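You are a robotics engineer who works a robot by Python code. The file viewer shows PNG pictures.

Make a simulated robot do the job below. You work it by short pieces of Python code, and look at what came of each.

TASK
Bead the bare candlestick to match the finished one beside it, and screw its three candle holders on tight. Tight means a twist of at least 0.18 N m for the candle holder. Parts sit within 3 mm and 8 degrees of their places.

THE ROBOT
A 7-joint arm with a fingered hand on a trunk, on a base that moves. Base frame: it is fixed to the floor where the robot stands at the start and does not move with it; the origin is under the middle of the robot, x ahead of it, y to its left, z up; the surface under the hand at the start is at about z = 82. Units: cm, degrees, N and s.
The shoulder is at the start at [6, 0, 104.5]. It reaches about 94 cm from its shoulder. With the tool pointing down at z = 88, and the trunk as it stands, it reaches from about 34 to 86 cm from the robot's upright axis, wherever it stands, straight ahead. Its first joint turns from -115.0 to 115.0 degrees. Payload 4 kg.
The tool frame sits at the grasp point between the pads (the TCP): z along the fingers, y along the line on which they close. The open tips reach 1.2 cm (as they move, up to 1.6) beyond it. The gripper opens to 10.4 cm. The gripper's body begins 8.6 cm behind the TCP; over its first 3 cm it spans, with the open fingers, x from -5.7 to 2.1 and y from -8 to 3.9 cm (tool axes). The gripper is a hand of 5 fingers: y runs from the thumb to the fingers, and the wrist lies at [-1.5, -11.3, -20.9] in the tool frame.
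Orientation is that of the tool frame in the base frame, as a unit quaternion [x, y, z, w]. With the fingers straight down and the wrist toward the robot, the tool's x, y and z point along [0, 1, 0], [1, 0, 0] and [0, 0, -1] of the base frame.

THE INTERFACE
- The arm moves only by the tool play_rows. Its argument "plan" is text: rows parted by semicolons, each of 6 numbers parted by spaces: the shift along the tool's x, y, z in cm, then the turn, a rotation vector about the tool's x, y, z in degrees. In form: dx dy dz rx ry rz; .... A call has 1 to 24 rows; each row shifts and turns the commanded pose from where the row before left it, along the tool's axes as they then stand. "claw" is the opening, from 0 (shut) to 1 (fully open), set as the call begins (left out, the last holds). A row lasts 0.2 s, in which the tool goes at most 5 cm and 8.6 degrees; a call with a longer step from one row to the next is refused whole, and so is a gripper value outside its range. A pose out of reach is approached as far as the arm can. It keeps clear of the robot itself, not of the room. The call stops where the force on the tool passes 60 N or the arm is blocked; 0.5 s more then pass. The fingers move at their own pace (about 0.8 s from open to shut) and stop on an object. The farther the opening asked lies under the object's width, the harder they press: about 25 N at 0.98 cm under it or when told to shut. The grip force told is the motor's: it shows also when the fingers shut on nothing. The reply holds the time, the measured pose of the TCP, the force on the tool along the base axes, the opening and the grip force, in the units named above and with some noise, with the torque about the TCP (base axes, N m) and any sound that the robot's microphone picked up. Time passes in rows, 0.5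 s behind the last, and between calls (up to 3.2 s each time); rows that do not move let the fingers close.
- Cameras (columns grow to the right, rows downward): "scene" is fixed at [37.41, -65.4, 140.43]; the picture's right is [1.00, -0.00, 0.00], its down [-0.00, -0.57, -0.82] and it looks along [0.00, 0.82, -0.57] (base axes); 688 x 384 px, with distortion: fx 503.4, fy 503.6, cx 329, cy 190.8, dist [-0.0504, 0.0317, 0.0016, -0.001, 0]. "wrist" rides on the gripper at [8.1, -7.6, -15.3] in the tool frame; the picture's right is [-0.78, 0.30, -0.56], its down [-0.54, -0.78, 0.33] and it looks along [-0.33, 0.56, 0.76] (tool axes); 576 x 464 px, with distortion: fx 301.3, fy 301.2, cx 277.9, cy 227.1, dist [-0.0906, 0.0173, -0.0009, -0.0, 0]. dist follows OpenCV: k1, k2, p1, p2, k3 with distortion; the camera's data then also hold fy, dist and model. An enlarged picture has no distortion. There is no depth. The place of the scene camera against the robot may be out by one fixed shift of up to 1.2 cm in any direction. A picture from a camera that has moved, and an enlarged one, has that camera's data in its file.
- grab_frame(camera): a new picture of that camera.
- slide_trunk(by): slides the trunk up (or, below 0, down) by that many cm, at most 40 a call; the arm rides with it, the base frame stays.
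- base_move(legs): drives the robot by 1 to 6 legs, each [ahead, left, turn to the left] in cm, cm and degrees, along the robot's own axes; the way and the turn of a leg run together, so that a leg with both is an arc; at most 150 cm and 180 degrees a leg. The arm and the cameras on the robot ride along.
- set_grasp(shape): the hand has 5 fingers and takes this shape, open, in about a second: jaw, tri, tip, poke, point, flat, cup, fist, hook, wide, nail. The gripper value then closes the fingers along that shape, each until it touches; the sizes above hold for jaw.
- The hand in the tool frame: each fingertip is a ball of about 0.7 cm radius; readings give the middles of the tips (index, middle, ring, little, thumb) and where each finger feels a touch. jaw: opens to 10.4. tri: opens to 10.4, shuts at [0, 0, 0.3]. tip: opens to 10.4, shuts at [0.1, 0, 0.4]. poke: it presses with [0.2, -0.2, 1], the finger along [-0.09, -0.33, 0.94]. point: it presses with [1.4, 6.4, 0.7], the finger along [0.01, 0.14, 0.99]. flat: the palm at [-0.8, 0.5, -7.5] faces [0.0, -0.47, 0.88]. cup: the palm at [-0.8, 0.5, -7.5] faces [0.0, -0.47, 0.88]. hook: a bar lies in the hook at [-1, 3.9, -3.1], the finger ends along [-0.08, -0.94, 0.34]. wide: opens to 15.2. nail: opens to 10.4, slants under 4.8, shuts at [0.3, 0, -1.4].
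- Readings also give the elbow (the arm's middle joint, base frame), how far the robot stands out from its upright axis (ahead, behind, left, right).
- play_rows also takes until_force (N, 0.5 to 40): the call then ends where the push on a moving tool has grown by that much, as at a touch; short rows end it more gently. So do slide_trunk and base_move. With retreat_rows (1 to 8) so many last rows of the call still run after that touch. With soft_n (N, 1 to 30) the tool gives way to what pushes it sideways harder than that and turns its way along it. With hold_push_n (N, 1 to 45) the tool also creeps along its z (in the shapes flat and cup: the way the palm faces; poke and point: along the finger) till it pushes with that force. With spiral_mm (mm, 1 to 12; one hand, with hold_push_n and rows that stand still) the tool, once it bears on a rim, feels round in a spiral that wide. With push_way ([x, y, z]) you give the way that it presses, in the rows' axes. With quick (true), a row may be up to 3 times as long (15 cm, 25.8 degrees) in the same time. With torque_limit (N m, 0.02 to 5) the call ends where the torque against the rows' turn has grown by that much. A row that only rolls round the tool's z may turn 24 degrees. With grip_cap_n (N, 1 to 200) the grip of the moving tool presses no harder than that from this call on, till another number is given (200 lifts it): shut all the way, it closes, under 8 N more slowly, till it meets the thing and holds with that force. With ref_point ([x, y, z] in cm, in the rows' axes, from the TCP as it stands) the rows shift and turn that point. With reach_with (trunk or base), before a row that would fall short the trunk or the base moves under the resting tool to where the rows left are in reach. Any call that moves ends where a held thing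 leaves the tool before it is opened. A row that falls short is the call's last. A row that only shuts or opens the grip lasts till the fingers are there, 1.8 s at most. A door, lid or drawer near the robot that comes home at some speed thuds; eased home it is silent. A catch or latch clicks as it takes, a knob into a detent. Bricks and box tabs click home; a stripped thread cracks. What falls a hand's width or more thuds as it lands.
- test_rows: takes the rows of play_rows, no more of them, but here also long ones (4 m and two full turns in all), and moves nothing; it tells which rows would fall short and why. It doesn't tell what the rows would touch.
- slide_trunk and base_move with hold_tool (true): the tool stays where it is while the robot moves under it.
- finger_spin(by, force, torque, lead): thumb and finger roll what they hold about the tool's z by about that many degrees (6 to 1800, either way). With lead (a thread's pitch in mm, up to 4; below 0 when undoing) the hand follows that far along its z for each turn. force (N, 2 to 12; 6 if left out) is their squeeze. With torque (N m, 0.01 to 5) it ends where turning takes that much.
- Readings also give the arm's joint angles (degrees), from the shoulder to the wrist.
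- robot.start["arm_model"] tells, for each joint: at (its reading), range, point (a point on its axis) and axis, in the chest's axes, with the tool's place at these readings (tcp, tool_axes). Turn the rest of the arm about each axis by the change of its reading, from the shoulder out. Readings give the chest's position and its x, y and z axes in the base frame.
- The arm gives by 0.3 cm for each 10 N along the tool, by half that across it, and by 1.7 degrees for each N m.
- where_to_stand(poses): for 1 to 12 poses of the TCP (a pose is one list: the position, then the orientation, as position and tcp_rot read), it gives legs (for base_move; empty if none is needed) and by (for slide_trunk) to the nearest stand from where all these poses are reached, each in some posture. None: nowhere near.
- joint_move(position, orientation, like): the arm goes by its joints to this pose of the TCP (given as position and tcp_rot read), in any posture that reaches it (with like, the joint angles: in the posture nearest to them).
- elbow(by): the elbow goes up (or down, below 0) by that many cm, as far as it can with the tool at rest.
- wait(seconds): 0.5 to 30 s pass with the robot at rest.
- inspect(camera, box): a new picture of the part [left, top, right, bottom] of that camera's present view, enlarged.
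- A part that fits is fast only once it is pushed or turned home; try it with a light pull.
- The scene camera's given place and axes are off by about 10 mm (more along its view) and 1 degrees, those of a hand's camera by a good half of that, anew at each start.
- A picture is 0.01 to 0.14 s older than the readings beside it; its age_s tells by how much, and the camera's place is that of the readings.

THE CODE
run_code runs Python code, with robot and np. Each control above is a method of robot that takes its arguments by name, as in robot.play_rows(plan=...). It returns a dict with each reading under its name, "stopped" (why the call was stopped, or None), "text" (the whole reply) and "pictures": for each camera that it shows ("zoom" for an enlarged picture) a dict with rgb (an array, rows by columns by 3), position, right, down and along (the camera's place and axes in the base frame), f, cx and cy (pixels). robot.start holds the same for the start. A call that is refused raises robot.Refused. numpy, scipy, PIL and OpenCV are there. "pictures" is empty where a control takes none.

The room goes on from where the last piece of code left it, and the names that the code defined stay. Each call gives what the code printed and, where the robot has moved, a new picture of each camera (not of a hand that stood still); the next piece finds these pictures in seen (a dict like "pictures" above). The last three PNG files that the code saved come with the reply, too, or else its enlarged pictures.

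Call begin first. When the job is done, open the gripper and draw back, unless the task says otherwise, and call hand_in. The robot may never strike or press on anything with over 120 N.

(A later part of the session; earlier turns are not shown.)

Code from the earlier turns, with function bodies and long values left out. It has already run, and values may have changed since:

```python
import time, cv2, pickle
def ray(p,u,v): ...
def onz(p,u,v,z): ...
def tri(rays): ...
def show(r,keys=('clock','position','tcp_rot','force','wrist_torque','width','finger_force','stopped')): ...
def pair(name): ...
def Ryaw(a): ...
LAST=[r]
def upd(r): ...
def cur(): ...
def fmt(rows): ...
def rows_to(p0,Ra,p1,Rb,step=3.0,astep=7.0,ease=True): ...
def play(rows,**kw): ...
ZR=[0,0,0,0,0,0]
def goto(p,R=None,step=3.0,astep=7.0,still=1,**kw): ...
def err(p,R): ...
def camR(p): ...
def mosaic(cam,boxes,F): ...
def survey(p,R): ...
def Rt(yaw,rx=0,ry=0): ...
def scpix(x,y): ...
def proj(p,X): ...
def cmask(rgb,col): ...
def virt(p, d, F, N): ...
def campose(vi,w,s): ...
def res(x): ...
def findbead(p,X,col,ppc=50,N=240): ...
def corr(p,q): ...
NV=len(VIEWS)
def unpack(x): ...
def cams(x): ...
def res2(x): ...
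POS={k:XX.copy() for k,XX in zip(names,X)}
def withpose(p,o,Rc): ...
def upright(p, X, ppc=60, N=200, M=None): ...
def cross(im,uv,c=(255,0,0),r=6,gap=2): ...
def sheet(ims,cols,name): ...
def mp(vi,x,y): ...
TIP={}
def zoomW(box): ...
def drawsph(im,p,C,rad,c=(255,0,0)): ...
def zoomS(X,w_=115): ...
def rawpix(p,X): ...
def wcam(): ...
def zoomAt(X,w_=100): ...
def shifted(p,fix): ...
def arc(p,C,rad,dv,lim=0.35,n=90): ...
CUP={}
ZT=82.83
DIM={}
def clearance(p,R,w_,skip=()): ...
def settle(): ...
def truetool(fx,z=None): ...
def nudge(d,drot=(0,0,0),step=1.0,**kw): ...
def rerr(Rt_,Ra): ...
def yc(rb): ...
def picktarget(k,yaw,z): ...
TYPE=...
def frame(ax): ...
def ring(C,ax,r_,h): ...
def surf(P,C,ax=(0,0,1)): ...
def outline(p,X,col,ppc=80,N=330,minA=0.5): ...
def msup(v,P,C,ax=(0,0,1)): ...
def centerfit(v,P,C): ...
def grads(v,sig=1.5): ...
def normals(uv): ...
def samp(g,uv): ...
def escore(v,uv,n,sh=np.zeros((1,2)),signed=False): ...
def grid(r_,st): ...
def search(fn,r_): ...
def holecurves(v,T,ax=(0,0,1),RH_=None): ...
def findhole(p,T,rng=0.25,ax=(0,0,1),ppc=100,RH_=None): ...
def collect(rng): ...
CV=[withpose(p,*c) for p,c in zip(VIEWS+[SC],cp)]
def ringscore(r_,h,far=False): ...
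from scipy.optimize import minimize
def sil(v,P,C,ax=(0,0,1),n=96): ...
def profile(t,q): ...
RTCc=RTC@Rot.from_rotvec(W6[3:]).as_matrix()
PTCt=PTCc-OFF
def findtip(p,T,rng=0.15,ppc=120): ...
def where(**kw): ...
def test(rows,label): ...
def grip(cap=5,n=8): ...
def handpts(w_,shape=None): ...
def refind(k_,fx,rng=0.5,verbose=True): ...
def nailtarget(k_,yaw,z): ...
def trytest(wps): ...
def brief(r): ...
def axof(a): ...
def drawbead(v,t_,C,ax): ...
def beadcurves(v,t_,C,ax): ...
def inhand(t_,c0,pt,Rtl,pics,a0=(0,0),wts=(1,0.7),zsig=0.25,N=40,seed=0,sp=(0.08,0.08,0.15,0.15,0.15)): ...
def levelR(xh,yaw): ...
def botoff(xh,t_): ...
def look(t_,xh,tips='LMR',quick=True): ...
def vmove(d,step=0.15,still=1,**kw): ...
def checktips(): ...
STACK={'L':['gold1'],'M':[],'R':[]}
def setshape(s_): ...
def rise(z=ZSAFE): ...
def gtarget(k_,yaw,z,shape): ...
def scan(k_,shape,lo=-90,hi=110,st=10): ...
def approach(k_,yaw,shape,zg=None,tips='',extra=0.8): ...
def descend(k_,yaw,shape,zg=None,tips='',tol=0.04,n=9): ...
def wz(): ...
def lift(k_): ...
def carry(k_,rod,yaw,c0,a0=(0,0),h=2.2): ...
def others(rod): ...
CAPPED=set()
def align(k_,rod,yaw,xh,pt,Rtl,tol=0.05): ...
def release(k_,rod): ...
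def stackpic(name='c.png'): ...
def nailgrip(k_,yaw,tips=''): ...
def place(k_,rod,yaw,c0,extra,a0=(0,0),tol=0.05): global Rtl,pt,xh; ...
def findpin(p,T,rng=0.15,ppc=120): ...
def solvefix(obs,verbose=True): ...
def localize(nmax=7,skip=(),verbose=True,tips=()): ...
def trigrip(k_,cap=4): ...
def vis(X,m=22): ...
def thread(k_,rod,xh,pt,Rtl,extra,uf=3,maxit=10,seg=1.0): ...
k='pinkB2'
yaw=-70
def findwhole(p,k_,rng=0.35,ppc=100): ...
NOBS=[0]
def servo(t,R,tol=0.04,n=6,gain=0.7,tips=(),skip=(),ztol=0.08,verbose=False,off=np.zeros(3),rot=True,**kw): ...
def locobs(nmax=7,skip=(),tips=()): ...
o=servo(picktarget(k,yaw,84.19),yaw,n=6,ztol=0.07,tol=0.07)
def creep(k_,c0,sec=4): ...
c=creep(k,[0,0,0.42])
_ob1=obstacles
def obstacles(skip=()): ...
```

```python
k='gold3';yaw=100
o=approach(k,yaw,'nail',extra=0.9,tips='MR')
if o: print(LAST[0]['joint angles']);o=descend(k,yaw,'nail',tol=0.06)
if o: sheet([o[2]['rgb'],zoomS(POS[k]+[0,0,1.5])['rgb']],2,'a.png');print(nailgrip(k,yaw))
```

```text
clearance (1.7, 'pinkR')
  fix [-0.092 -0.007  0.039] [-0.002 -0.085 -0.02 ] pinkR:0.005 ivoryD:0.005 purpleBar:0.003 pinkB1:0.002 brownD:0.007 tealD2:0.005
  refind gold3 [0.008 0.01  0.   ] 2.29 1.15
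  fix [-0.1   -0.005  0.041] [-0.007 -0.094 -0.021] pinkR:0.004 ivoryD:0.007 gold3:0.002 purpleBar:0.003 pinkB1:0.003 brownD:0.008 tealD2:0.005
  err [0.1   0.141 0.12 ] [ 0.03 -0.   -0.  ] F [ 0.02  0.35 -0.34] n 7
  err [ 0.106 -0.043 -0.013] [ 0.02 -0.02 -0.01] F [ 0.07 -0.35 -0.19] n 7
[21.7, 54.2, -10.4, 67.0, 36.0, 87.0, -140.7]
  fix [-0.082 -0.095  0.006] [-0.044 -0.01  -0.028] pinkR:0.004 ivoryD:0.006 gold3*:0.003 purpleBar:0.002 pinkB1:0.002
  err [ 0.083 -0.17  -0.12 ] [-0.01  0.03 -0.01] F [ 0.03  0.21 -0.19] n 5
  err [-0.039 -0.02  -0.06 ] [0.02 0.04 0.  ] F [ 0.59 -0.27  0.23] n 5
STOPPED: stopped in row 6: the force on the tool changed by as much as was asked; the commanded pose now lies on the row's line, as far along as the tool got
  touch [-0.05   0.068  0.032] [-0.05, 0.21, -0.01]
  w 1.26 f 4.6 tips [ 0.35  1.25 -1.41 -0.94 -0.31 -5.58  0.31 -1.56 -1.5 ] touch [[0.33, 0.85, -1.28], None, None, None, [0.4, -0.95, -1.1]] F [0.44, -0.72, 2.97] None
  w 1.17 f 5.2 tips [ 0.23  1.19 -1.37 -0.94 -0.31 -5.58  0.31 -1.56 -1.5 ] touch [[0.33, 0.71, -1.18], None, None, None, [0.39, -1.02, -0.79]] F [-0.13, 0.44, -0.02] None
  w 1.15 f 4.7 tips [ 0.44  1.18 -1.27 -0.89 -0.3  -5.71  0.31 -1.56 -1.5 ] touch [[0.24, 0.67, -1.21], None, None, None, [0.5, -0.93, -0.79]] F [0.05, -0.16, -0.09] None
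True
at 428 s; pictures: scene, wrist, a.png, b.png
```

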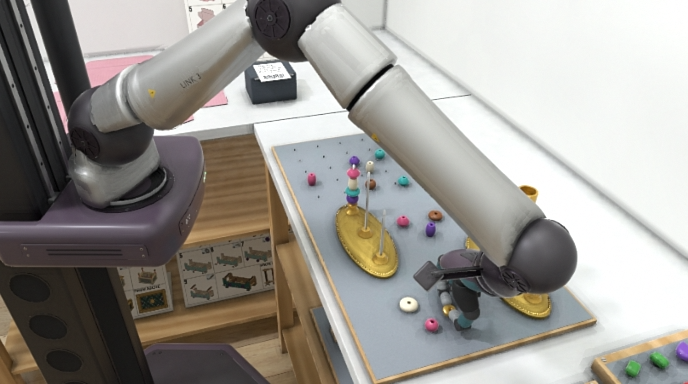

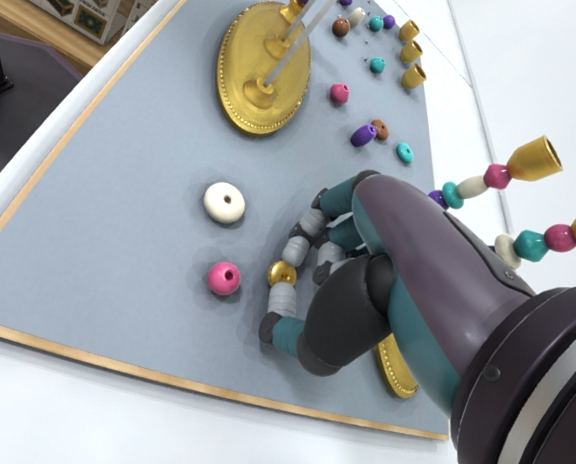

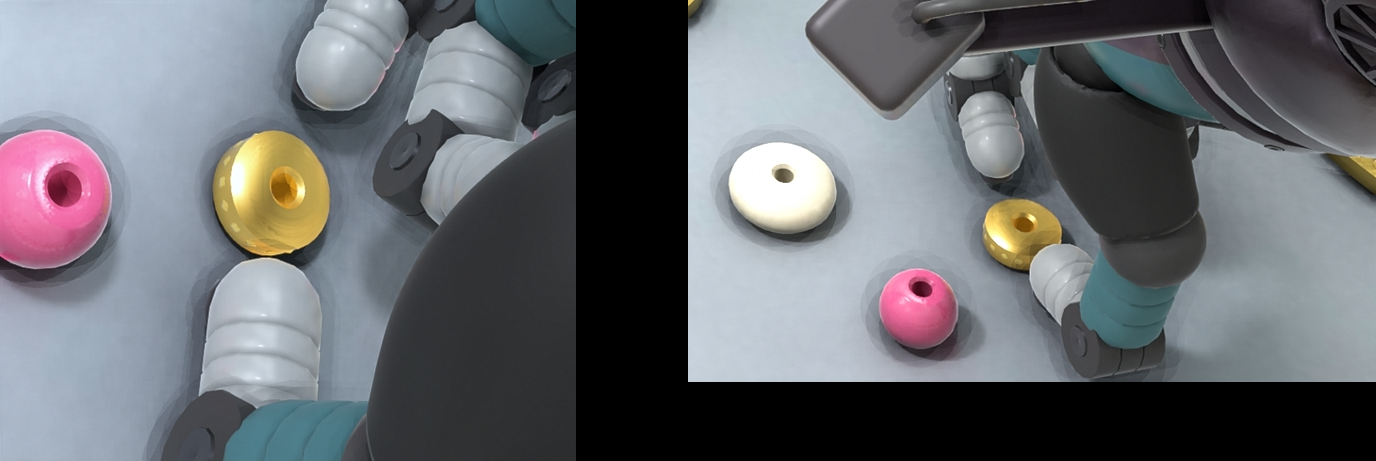

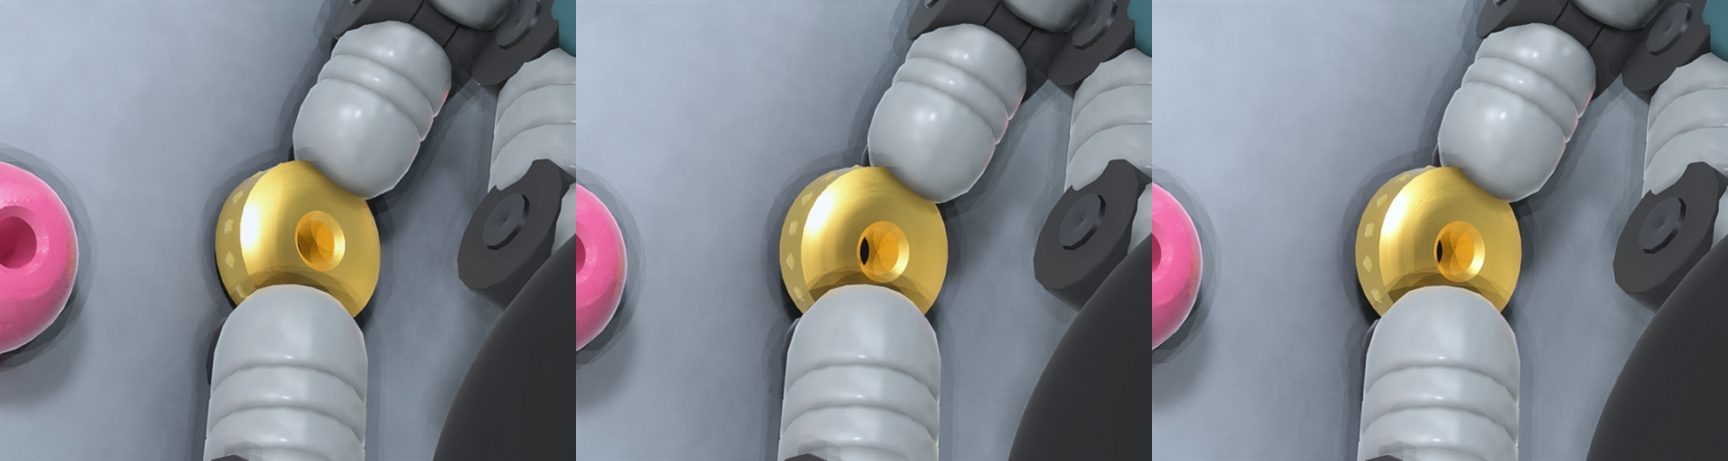

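```python
okk=place(k,'R',42,[0.3,-0.09,-0.78],0.45,a0=(0.03,-0.22));print(okk)
```

```text
w 1.14 f 4.8 tips [ 0.46  1.22 -1.39 -0.89 -0.3  -5.71  0.31 -1.56 -1.5 ] touch [[0.26, 0.68, -1.17], None, None, None, [0.43, -0.99, -0.83]] F [0.39, 0.18, -0.31] None
  in hand: centre [ 0.34  -0.093 -0.818] tilt deg [ -3.4 -12.9] score 10.80
  bottom [45.465 -6.001 95.763] axis [ -7.2 -11.1]
  in hand: centre [ 0.336 -0.084 -0.805] tilt deg [ -3.5 -13.4] score 10.20
  bottom [45.463 -6.209 95.502] axis [-0.4 -0.2]
  fix [0.08  0.046 0.072] [-0.008 -0.051 -0.057] tipM:0.003 tipL:0.004 pinkB1:0.001 purpleBar:0.002 xbrown:0.003 brownD:0.002 tealB:0.003
  err [ 0.011  0.117 -0.104] [-0.19  0.43  0.02] F [-0.15  0.15 -0.27] n 7
  err [ 0.005  0.071 -0.147] [-0.19  0.42  0.01] F [ 0.2  -0.33 -0.59] n 7
  err [-0.114 -0.018  0.064] [-0.2   0.4   0.01] F [ 0.06 -0.06  0.07] n 7
  err [-0.012  0.045  0.022] [-0.2   0.42  0.02] F [-0.31  0.12 -0.39] n 7
  depth 0.74 off [-0.042 -0.018] F [ 0.31 -0.15 -0.25] w 1.14 4.1
  depth 1.13 off [-0.1   0.01] F [2.47 0.09 1.01] w 1.15 5.3
  in hand: centre [ 0.282 -0.054 -0.849] tilt deg [ -2.9 -13.8] score 9.23
  bottom [45.423 -6.222 92.715] axis [-1.1 -0.1]
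  final depth 1.09 of 0.80 off [-0.031 -0.002]
True
at 449 s; pictures: scene, wrist, b.png, a.png
```

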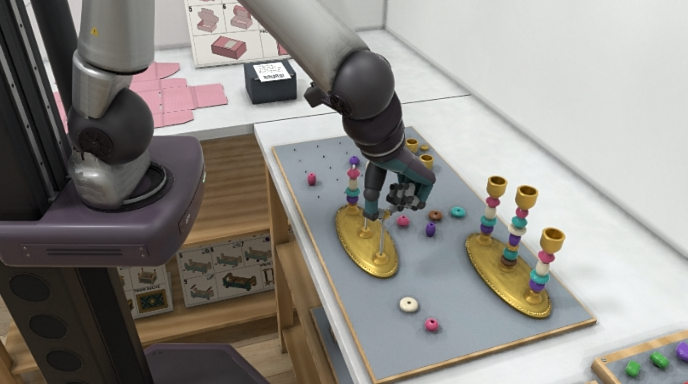

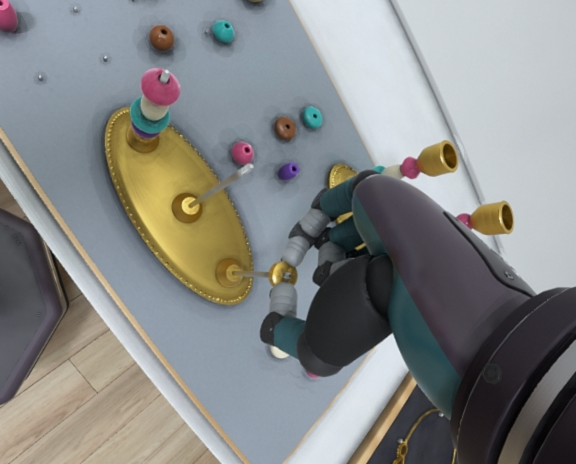

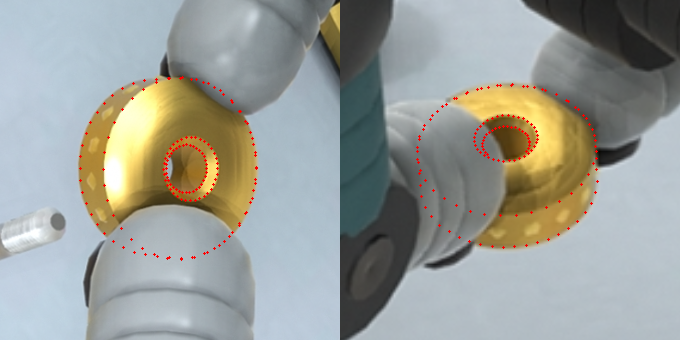

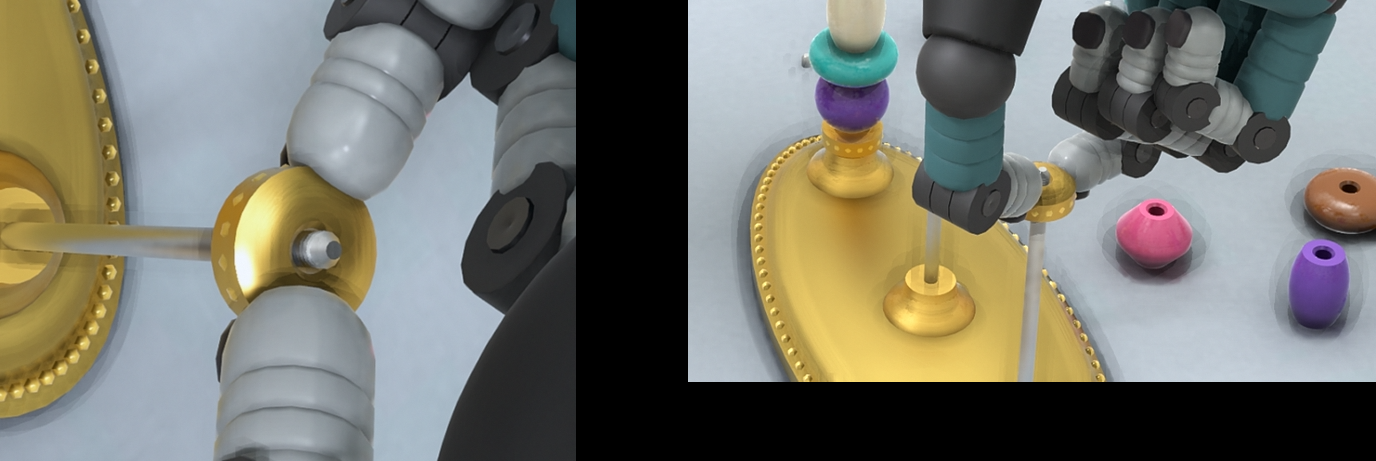

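```python
release(k,'R');stackpic()
def cupprof(q):
    # q: rim radius, body radius, height, height of the cone, foot radius ; heights from the rim's top
    return np.array([[q[0],0],[q[0],-0.15],[q[1],-0.3],[q[1],-q[2]+q[3]],[q[4],-q[2]]])
def cupcurves(v,T,ax,q,ri):
    s_,sn=sil(v,cupprof(q),T,ax,128);o=proj(v,ring(T,ax,q[0]-0.02,0));i=proj(v,ring(T,ax,ri,0))
    return [(s_,sn,1.0),(o,normals(o),0.5),(i,normals(i),1.0)]
CVW={}
for c in CUP:
    CVW[c]=[]
    for vi,p in enumerate(CV):
        if vi==NV: p=zoomS(CUP[c]-[0,0,1.5])
        d=CUP[c]-[0,0,1]-p['position']
        if d@p['along']<8: continue
        v=virt(p,d,70*np.linalg.norm(d),340)
        if (v['rgb'].sum(2)==0).mean()<0.02 and cmask(v['rgb'],'gold').mean()>0.25: CVW[c].append(v)
    print(c,len(CVW[c]))
x=np.r_[np.concatenate([CUP[c] for c in CUP]),1.55,1.5,3.05,1.0,0.6,1.2]
for sig in (5,2):
    G={c:[grads(dict(v),sig) for v in CVW[c]] for c in CUP}
    def fc(c,T,q): return -np.mean([sum(ww*escore(v,uv,n)[0] for uv,n,ww in cupcurves(v,T,np.array([0,0,1.]),q[:5],q[5])) for v in G[c]])
    for rep in range(2):
        for i,c in enumerate(CUP):
            T=x[3*i:3*i+3];x[3*i:3*i+3]=minimize(lambda T:fc(c,T,x[9:]),T,method='Nelder-Mead',options=dict(initial_simplex=np.vstack([T,T+np.eye(3)*0.06]),xatol=3e-3,fatol=1e-3)).x
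        q=x[9:];x[9:]=minimize(lambda q:sum(fc(c,x[3*i:3*i+3],q) for i,c in enumerate(CUP)),q,method='Nelder-Mead',options=dict(initial_simplex=np.vstack([q,q+np.eye(6)*0.06]),xatol=4e-3,fatol=2e-3,maxfev=200)).x
print(x[:9].reshape(3,3),x[9:]);CQ=x[9:].copy();ims=[]
for i,c in enumerate(CUP):
    CUP[c]=x[3*i:3*i+3].copy()
    for v in (CVW[c][0],CVW[c][-1]):
        im=v['rgb'].copy()
        for uv,_,_ in cupcurves(v,CUP[c],np.array([0,0,1.]),CQ[:5],CQ[5]):
            for p_ in uv[::2]: cv2.circle(im,tuple(int(round(t)) for t in p_),1,(255,0,0),-1)
        ims.append(im)
sheet(ims,3,'a.png')
```

```text
c1 5
c2 7
c3 9
[[53.234 35.348 85.931]
 [55.075 28.886 85.806]
 [57.08  22.087 85.819]] [1.529 1.562 2.256 1.587 1.107 1.255]
at 453 s; pictures: scene, wrist, c.png, a.png
```

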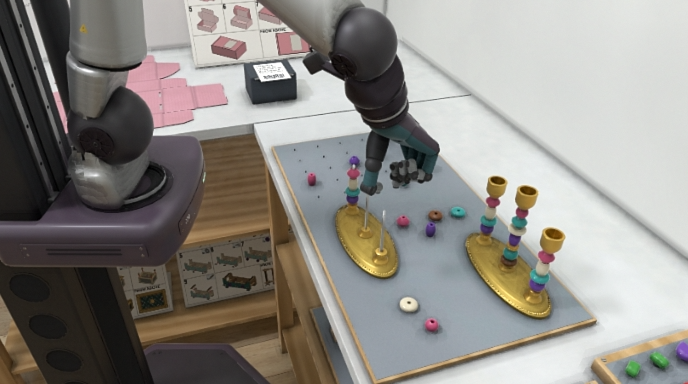

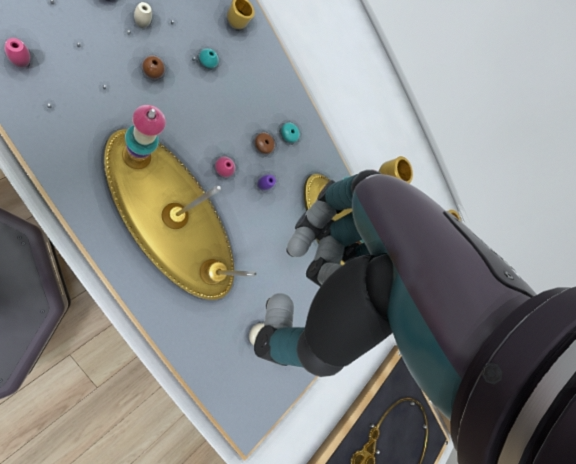

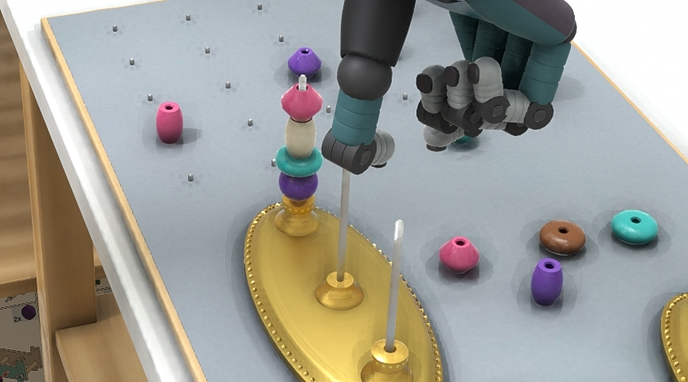

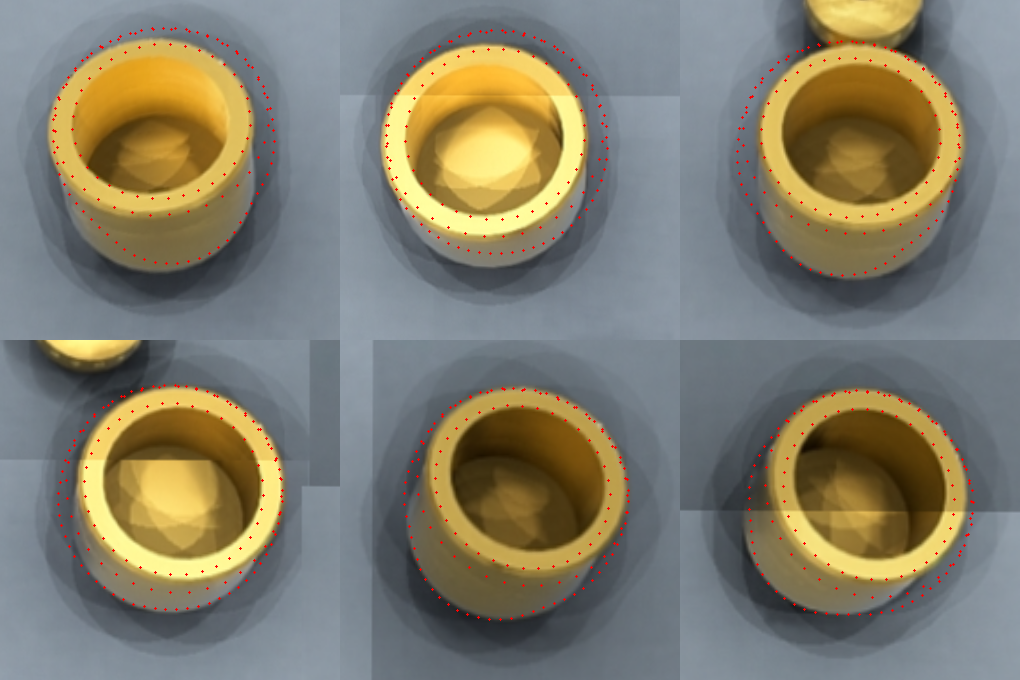

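```python
CUP={'c1':np.array([53.05,35.25,85.9]),'c2':np.array([55.08,28.75,85.85]),'c3':np.array([57.12,22.05,85.85])}
for c in CUP:
    p=CV[NV];d=CUP[c]-[0,0,1.3]-p['position'];CVW[c].append(virt(p,d,70*np.linalg.norm(d),340))
x=np.r_[np.concatenate([CUP[c] for c in CUP]),1.42,1.35,3.02,1.0,0.55,1.08]
for sig in (4,1.8):
    G={c:[grads(dict(v),sig) for v in CVW[c]] for c in CUP}
    for rep in range(2):
        for i,c in enumerate(CUP):
            T=x[3*i:3*i+3]
            if sig==4 and rep==0: T=min([T+[a,b,0] for a in(-.15,0,.15) for b in(-.15,0,.15)],key=lambda T:fc(c,T,x[9:]))
            x[3*i:3*i+3]=minimize(lambda T:fc(c,T,x[9:]),T,method='Nelder-Mead',options=dict(initial_simplex=np.vstack([T,T+np.eye(3)*0.05]),xatol=3e-3,fatol=1e-3)).x
        if sig<4 or rep:
            q=x[9:];x[9:]=minimize(lambda q:sum(fc(c,x[3*i:3*i+3],q) for i,c in enumerate(CUP))+5*(q[2]-(x[2:9:3].mean()-ZT))**2,q,method='Nelder-Mead',options=dict(initial_simplex=np.vstack([q,q+np.eye(6)*0.03]),xatol=4e-3,fatol=2e-3,maxfev=200)).x
print(x[:9].reshape(3,3),x[9:]);CQ=x[9:].copy();ims=[]
for i,c in enumerate(CUP):
    CUP[c]=x[3*i:3*i+3].copy()
    for v in (CVW[c][0],CVW[c][-1]):
        im=v['rgb'].copy()
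        for uv,_,_ in cupcurves(v,CUP[c],np.array([0,0,1.]),CQ[:5],CQ[5]):
            for p_ in uv[::2]: cv2.circle(im,tuple(int(round(t)) for t in p_),1,(255,0,0),-1)
        ims.append(im)
sheet(ims,3,'a.png')
_ob2=obstacles
def obstacles(skip=()):
    return [((n,x_,y_,1.45,85.9) if n in CUP else (n,x_,y_,1.45,top) if n.startswith(('mod','cap')) else (n,x_,y_,rad,top)) for n,x_,y_,rad,top in _ob2(skip)]
scan('purpleA','tri',-110,-50,5);scan('purpleA','tri',100,140,5);scan('brownD','nail',-100,130);scan('tealD2','nail',-100,-20,5)
```

```text
[[53.143 35.491 85.812]
 [55.194 28.79  85.802]
 [57.239 22.089 85.794]] [1.421 1.373 2.928 1.049 0.655 1.11 ]
purpleA tri -110:0.2(c1) -105:0.3(tealR) -100:0.3(tealR) -95:0.2(tealR) -90:0.2(tealR) -85:0.2(tealR) -80:0.3(tealR) -75:0.5(tealR) -70:0.7(tealR) -65:0.7(c2) -60:0.4(c2) -55:0.2(c2) -50:0.1(c2)
purpleA tri 100:0.1(c1) 105:0.1(c1) 110:0.3(c1) 115:0.5(c1) 120:0.6(c1) 125:0.7(c1) 130:0.8(c1) 135:0.9(c1) 140:0.9(pin)
brownD nail -100:-0.2(purpleBar) -90:0.4(purpleBar) -80:-0.0(purpleBar) -70:-0.5(purpleBar) -60:-0.5(purpleBar) -50:-0.2(purpleBar) -40:-0.2(purpleBar) -30:0.1(purpleBar) -20:-0.0(tealD2) -10:-0.7(tealD2) 0:-0.7(tealD2) 10:-0.7(tealD2) 20:-0.7(tealD2) 30:-0.5(tealD2) 40:-0.2(tealD2) 50:-0.2(purpleBar) 60:-0.8(purpleBar) 70:-1.0(purpleBar) 80:-0.5(purpleBar) 90:-0.6(modL) 100:-1.3(modL) 110:-1.7(modL) 120:-1.7(modL) 130:-1.2(modL)
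tealD2 nail -100:0.4(brownD) -95:0.5(mbase) -90:0.3(mbase) -85:0.3(mbase) -80:0.3(mbase) -75:0.3(mbase) -70:0.5(mbase) -65:0.7(mbase) -60:0.9(mbase) -55:1.2(mbase) -50:1.3(mbase) -45:1.1(modL) -40:0.8(modL) -35:0.5(modL) -30:0.3(modL) -25:0.3(modL) -20:0.1(brownD)
at 453 s; pictures: a.png
```

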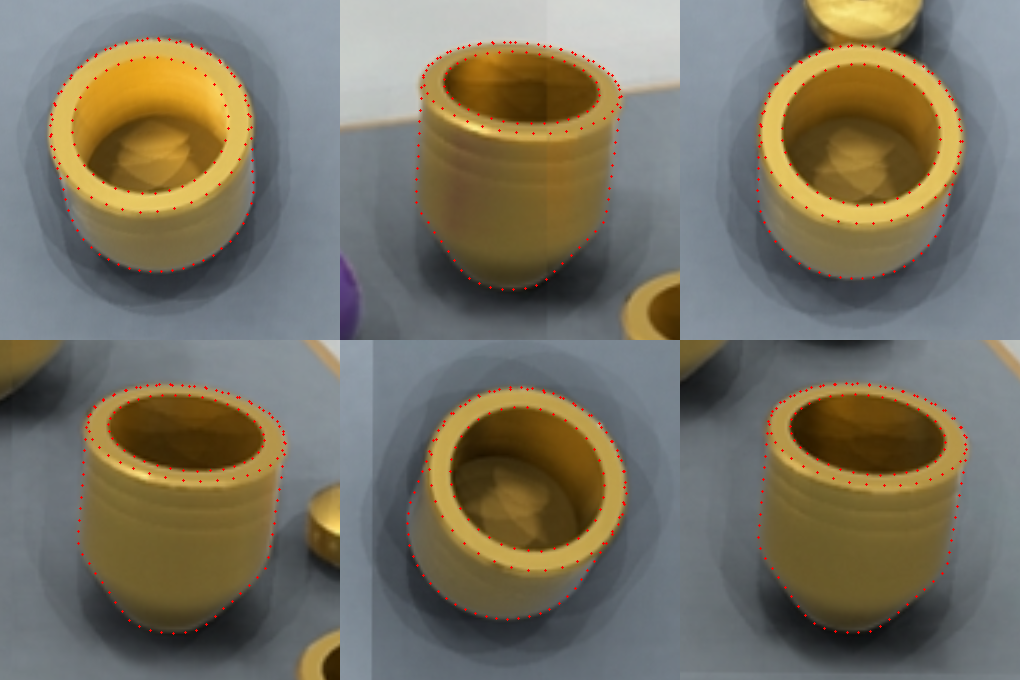

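```python
k='purpleA';yaw=-68
rise();goto([48,10,103],-10)
o=approach(k,yaw,'tri',zg=84.15,extra=0.7)
if o: print(LAST[0]['joint angles']);o=descend(k,yaw,'tri',zg=84.15,tol=0.045)
if o: sheet([o[2]['rgb'],zoomS(POS[k]+[0,0,1.5])['rgb']],2,'a.png')
if o and np.hypot(*(o[0]-picktarget(k,yaw,84.1))[:2])<0.05: print(trigrip(k))
```

```text
clearance (0.8, 'tealR')
  fix [ 0.041 -0.005 -0.038] [ 0.009  0.031 -0.043] gold2:0.004 tealB:0.005 tealD2:0.003 brownD:0.005 pinkB1:0.006
  refind purpleA [-0.002 -0.011  0.   ] 2.39 1.07
  fix [ 0.033  0.002 -0.023] [ 0.035  0.015 -0.037] purpleA:0.003 gold2:0.002 tealB:0.006 tealD2:0.003 brownD:0.003 pinkB1:0.006
  err [-0.377 -0.345  0.04 ] [-0.04 -0.01 -0.09] F [ 0.18  0.19 -0.01] n 6
  err [-0.021  0.107 -0.055] [-0.04 -0.02 -0.1 ] F [ 0.01 -0.3  -0.31] n 6
[-49.6, 49.6, -2.3, 71.5, -31.7, 78.7, 127.7]
  fix [-0.026  0.014 -0.022] [ 0.075 -0.024 -0.012] purpleA:0.001 gold2:0.001 tealB:0.001
  err [-0.102 -0.032 -0.256] [-0.06  0.01 -0.12] F [-0.16  0.02 -0.16] n 3
  err [0.008 0.07  0.035] [-0.09  0.01 -0.12] F [0.45 0.46 0.32] n 3
  err [0.008 0.071 0.038] [-0.08  0.01 -0.12] F [-0.16  0.29  0.53] n 3
  err [ 0.019 -0.024  0.032] [-0.06 -0.01 -0.11] F [ 0.19  0.25 -0.1 ] n 3
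  w 1.7 f 3.8 tips [ 0.9   1.3   0.39 -0.94  1.29  0.28 -0.05 -1.79  0.28] touch [[0.59, 0.82, 0.34], [-0.62, 0.77, 0.3], None, None, [-0.09, -1.11, 0.25]] F [0.0, -0.11, 0.13] None
  w 1.7 f 4.0 tips [ 0.9   1.3   0.39 -0.94  1.29  0.28 -0.05 -1.79  0.28] touch [[0.66, 0.81, 0.4], [-0.63, 0.76, 0.29], None, None, [-0.13, -1.05, 0.35]] F [-0.21, -0.06, -0.29] None
  w 1.62 f 3.3 tips [ 0.9   1.3   0.39 -0.87  1.27  0.38  0.   -1.71  0.29] touch [[0.77, 0.81, 0.42], [-0.52, 0.85, 0.38], None, None, [0.02, -0.94, 0.26]] F [0.14, -0.01, -0.12] None
True
at 476 s; pictures: scene, wrist, a.png, b.png
```

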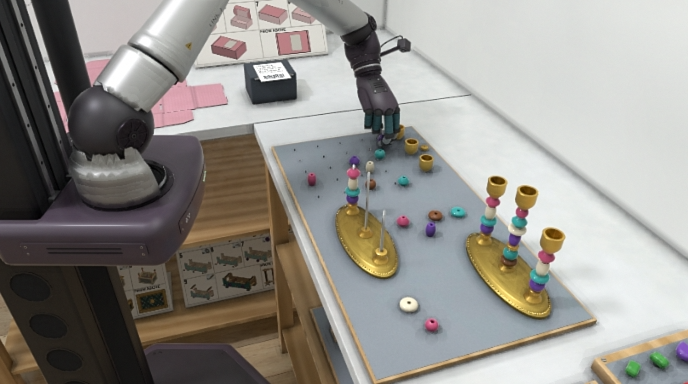

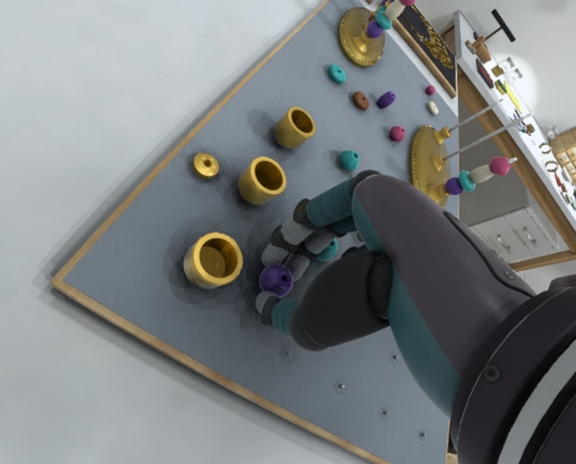

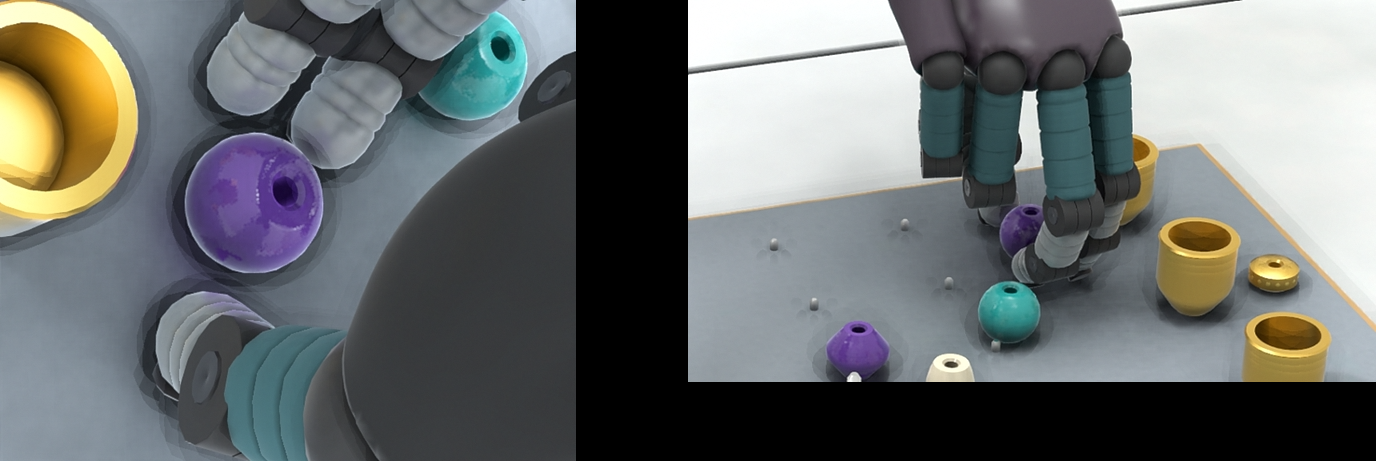

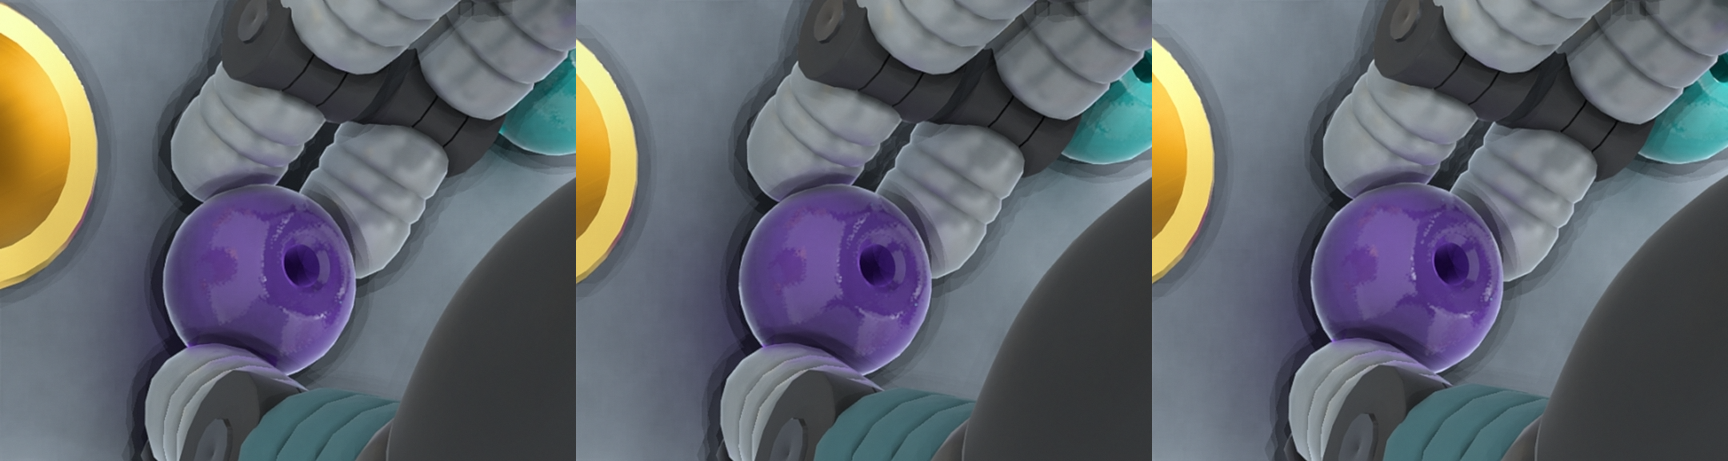

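```python
okk=place(k,'R',42,[0,0,0.38],1.5);print(okk)
```

```text
w 1.46 f 4.0 tips [ 0.94  1.36  0.39 -0.86  1.32  0.44 -0.08 -1.62  0.33] touch [[0.72, 0.87, 0.38], [-0.6, 0.72, 0.35], None, None, [-0.01, -1.07, 0.21]] F [-0.14, 0.08, 0.22] None
  in hand: centre [0.006 0.02  0.415] tilt deg [ 1.9 -0.5] score 8.51
  bottom [45.432 -6.315 95.658] axis [-1.6  1.3]
  in hand: centre [0.006 0.022 0.414] tilt deg [ 1.8 -0.6] score 8.58
  bottom [45.446 -6.097 95.404] axis [-0.1 -0.2]
  fix [-0.041  0.051 -0.037] [ 0.018 -0.005 -0.077] tipM:0.001 tipL:0.005 ivoryD:0.005 pinkB1*:0.005 purpleBar:0.002 xpink:0.005 pinkR:0.004
  err [ 0.111 -0.005 -0.204] [-0.23  0.12  0.02] F [ 0.17  0.05 -0.5 ] n 7
  err [ 0.11  -0.069 -0.097] [-0.23  0.11  0.02] F [ 0.38 -0.05 -0.11] n 7
  err [ 0.005 -0.001 -0.03 ] [-0.22  0.11  0.03] F [ 0.06  0.16 -0.07] n 7
  depth 0.64 off [ 0.088 -0.061] F [-1.02  0.6  -0.23] w 1.52 3.1
  depth 1.58 off [ 0.106 -0.056] F [-1.37  0.86  0.08] w 1.52 3.7
  depth 3.24 off [ 0.058 -0.022] F [-0.04 -0.09 -0.46] w 1.51 4.4
  depth 3.44 off [ 0.053 -0.046] F [ 0.    0.25 -0.26] w 1.51 4.0
  in hand: centre [0.05  0.05  0.398] tilt deg [ 1.3 -1.6] score 7.36
  bottom [45.506 -6.196 90.38 ] axis [-0.5 -1.3]
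  final depth 3.43 of 1.91 off [0.052 0.024]
True
at 502 s; pictures: scene, wrist, b.png, a.png
```

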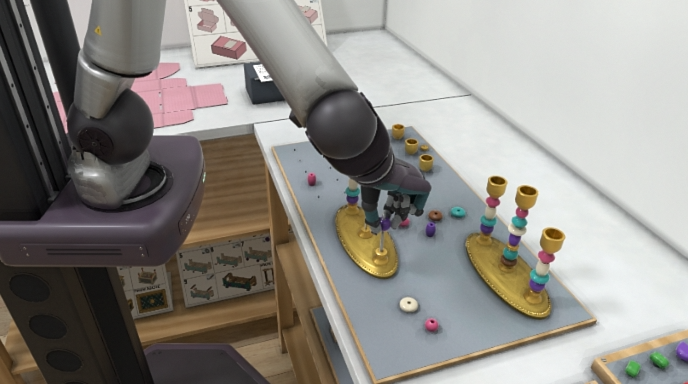

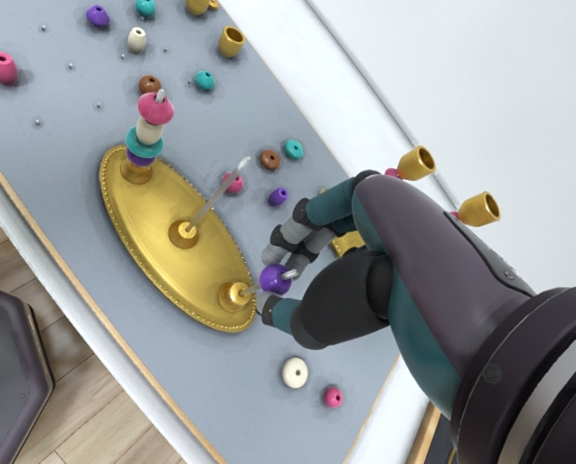

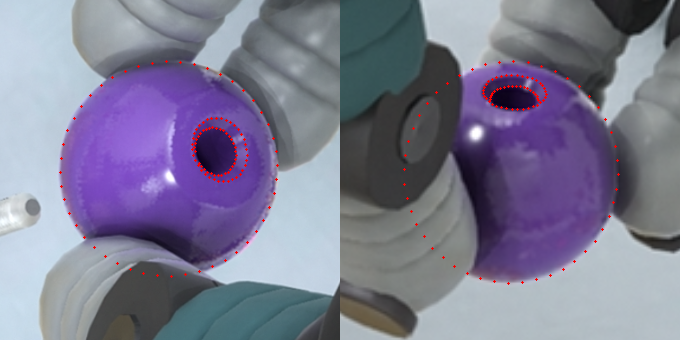

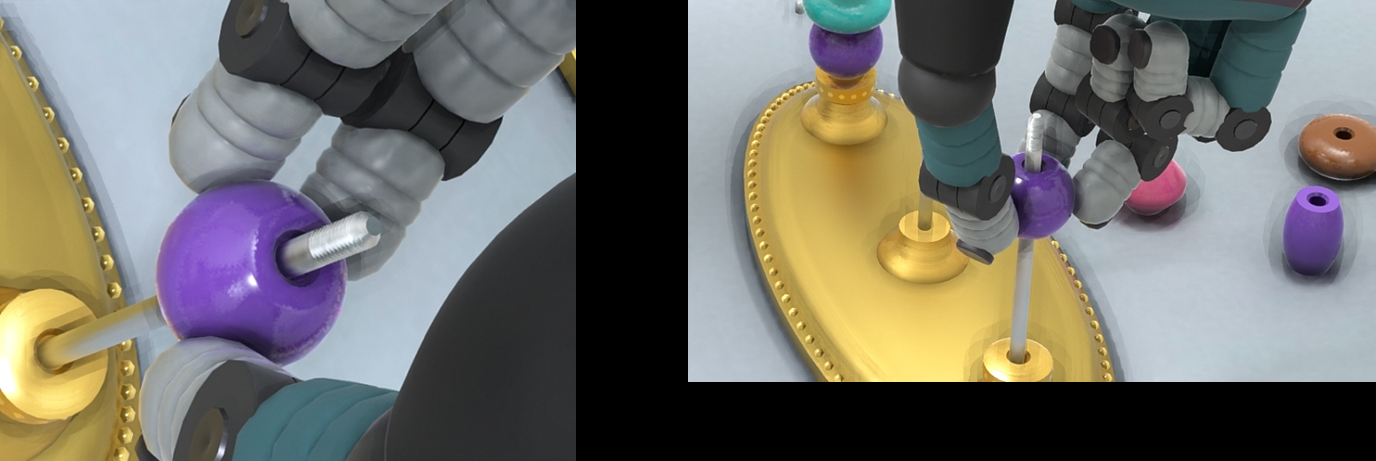

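```python
release(k,'R');stackpic()
k='tealD2';yaw=-52
o=approach(k,yaw,'nail',extra=0.9)
if o: print(LAST[0]['joint angles']);o=descend(k,yaw,'nail',tol=0.06)
if o: sheet([o[2]['rgb'],zoomS(POS[k]+[0,0,1.5])['rgb']],2,'a.png');print(nailgrip(k,yaw))
```

```text
clearance (1.4, 'mbase')
  fix [-0.066  0.053  0.001] [ 0.002  0.002 -0.013] pinkB1:0.000
  refind tealD2 [-0.017 -0.009  0.   ] 3.0 0.85
  fix [-0.075  0.041 -0.   ] [ 0.003 -0.005 -0.024] tealD2:0.000 pinkB1:0.000
  err [ 0.011 -0.024 -0.124] [0.1  0.02 0.24] F [-0.14 -0.15  0.32] n 2
[-49.5, 50.4, -46.5, 92.1, -1.7, 35.0, 73.2]
  fix [ 0.059  0.026 -0.037] [-0.002  0.011  0.018] tealD2:0.001 pinkB1:0.000
  err [ 0.074 -0.019 -0.133] [ 0.12 -0.09  0.3 ] F [0.01 0.17 0.3 ] n 2
  err [-0.087 -0.097 -0.   ] [0.17 0.06 0.26] F [ 0.4   0.28 -0.23] n 1
  err [-0.096 -0.021 -0.057] [0.11 0.07 0.21] F [-0.17  0.12  0.24] n 2
  err [ 0.023  0.001 -0.063] [0.12 0.01 0.23] F [ 0.06 -0.02  0.21] n 2
STOPPED: stopped in row 7: the force on the tool changed by as much as was asked; the commanded pose now lies on the row's line, as far along as the tool got
  touch [-0.14  -0.071  0.063] [-0.22, -0.92, 2.65]
False
at 525 s; pictures: scene, wrist, c.png, a.png
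```

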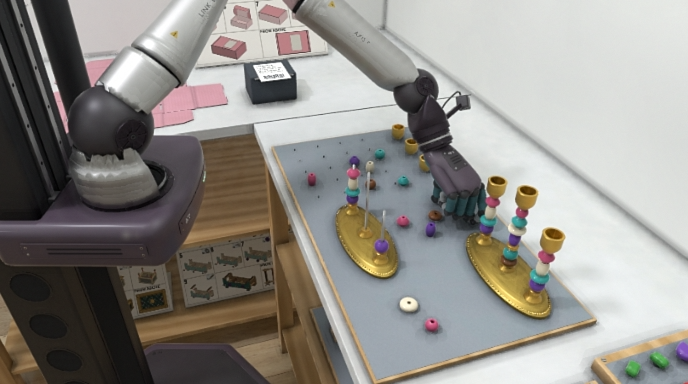

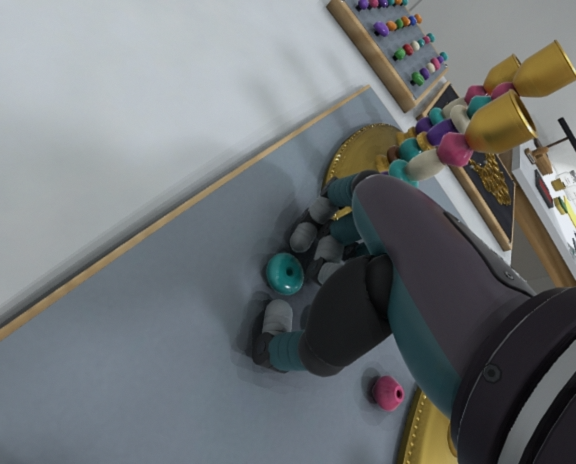

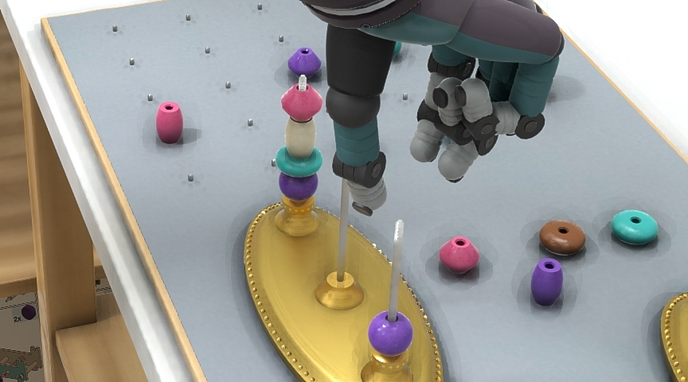

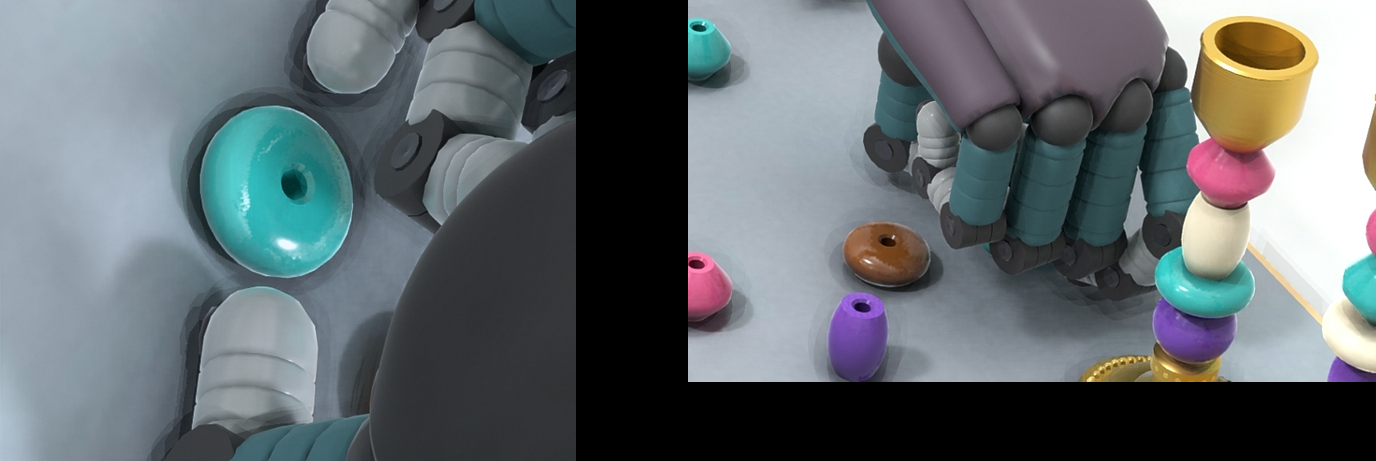

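```python
def nailgrip(k_,yaw,tips='',first=True):
    for att in range(5):
        if att or not first:
            vmove(np.r_[(nailtarget(k_,yaw,0)-where(tips=tips)[0])[:2]*0.7,0.3],step=0.12)
        r=play([[0,0,0.1,0,0,0]]*7,until_force=2.5); settle(); pt,Rtl,zw=where(tips=tips); e=Ryaw(yaw).T@(pt-nailtarget(k_,yaw,82.3));print('  touch',e,LAST[0]['mean force'],NOBS)
        if NOBS[0]==0 or abs(e[2])>0.2: return False
        if abs(e[0])<0.085 and abs(e[1])<0.15: break
    else: return False
    r=play([ZR]*6,claw=0,grip_cap_n=5,hold_push_n=3); brief(r);im1=wz()['rgb']
    r=play([[0,0,-0.3,0,0,0],[0,0,-0.4,0,0,0],ZR,ZR]); brief(r);im2=wz()['rgb']
    if r['stopped']: return False
    r=upd(robot.wait(seconds=1.5));brief(r);im3=wz()['rgb'];sheet([im1,im2,im3],3,'b.png')
    return not r['stopped'] and r['width']>2*DIM[k_][0]-0.9 and r['finger_force']>1.5
print(nailgrip(k,yaw,first=False))
```

```text
STOPPED: stopped in row 6: the force on the tool changed by as much as was asked; the commanded pose now lies on the row's line, as far along as the tool got
  touch [ 0.143  0.08  -0.024] [-0.55, -0.11, 0.6] [2]
STOPPED: stopped in row 5: the force on the tool changed by as much as was asked; the commanded pose now lies on the row's line, as far along as the tool got
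  touch [ 0.027 -0.056 -0.034] [0.34, -0.59, 0.34] [1]
  w 1.87 f 4.8 tips [ 0.29  1.62 -1.26 -0.88 -0.31 -5.75  0.29 -1.83 -1.48] touch [[0.39, 1.21, -1.19], None, None, None, [0.2, -1.4, -1.3]] F [-2.07, 0.9, 3.83] None
  w 1.82 f 4.7 tips [ 0.29  1.62 -1.26 -0.88 -0.31 -5.75  0.29 -1.83 -1.48] touch [[0.31, 1.21, -1.2], None, None, None, [0.23, -1.29, -1.27]] F [-0.12, 0.21, -0.1] None
  w 1.82 f 5.1 tips [ 0.29  1.62 -1.26 -0.88 -0.31 -5.75  0.29 -1.83 -1.48] touch [[0.28, 1.22, -1.21], None, None, None, [0.15, -1.26, -1.25]] F [0.08, -0.06, -0.12] None
True
at 536 s; pictures: scene, wrist, b.png
```

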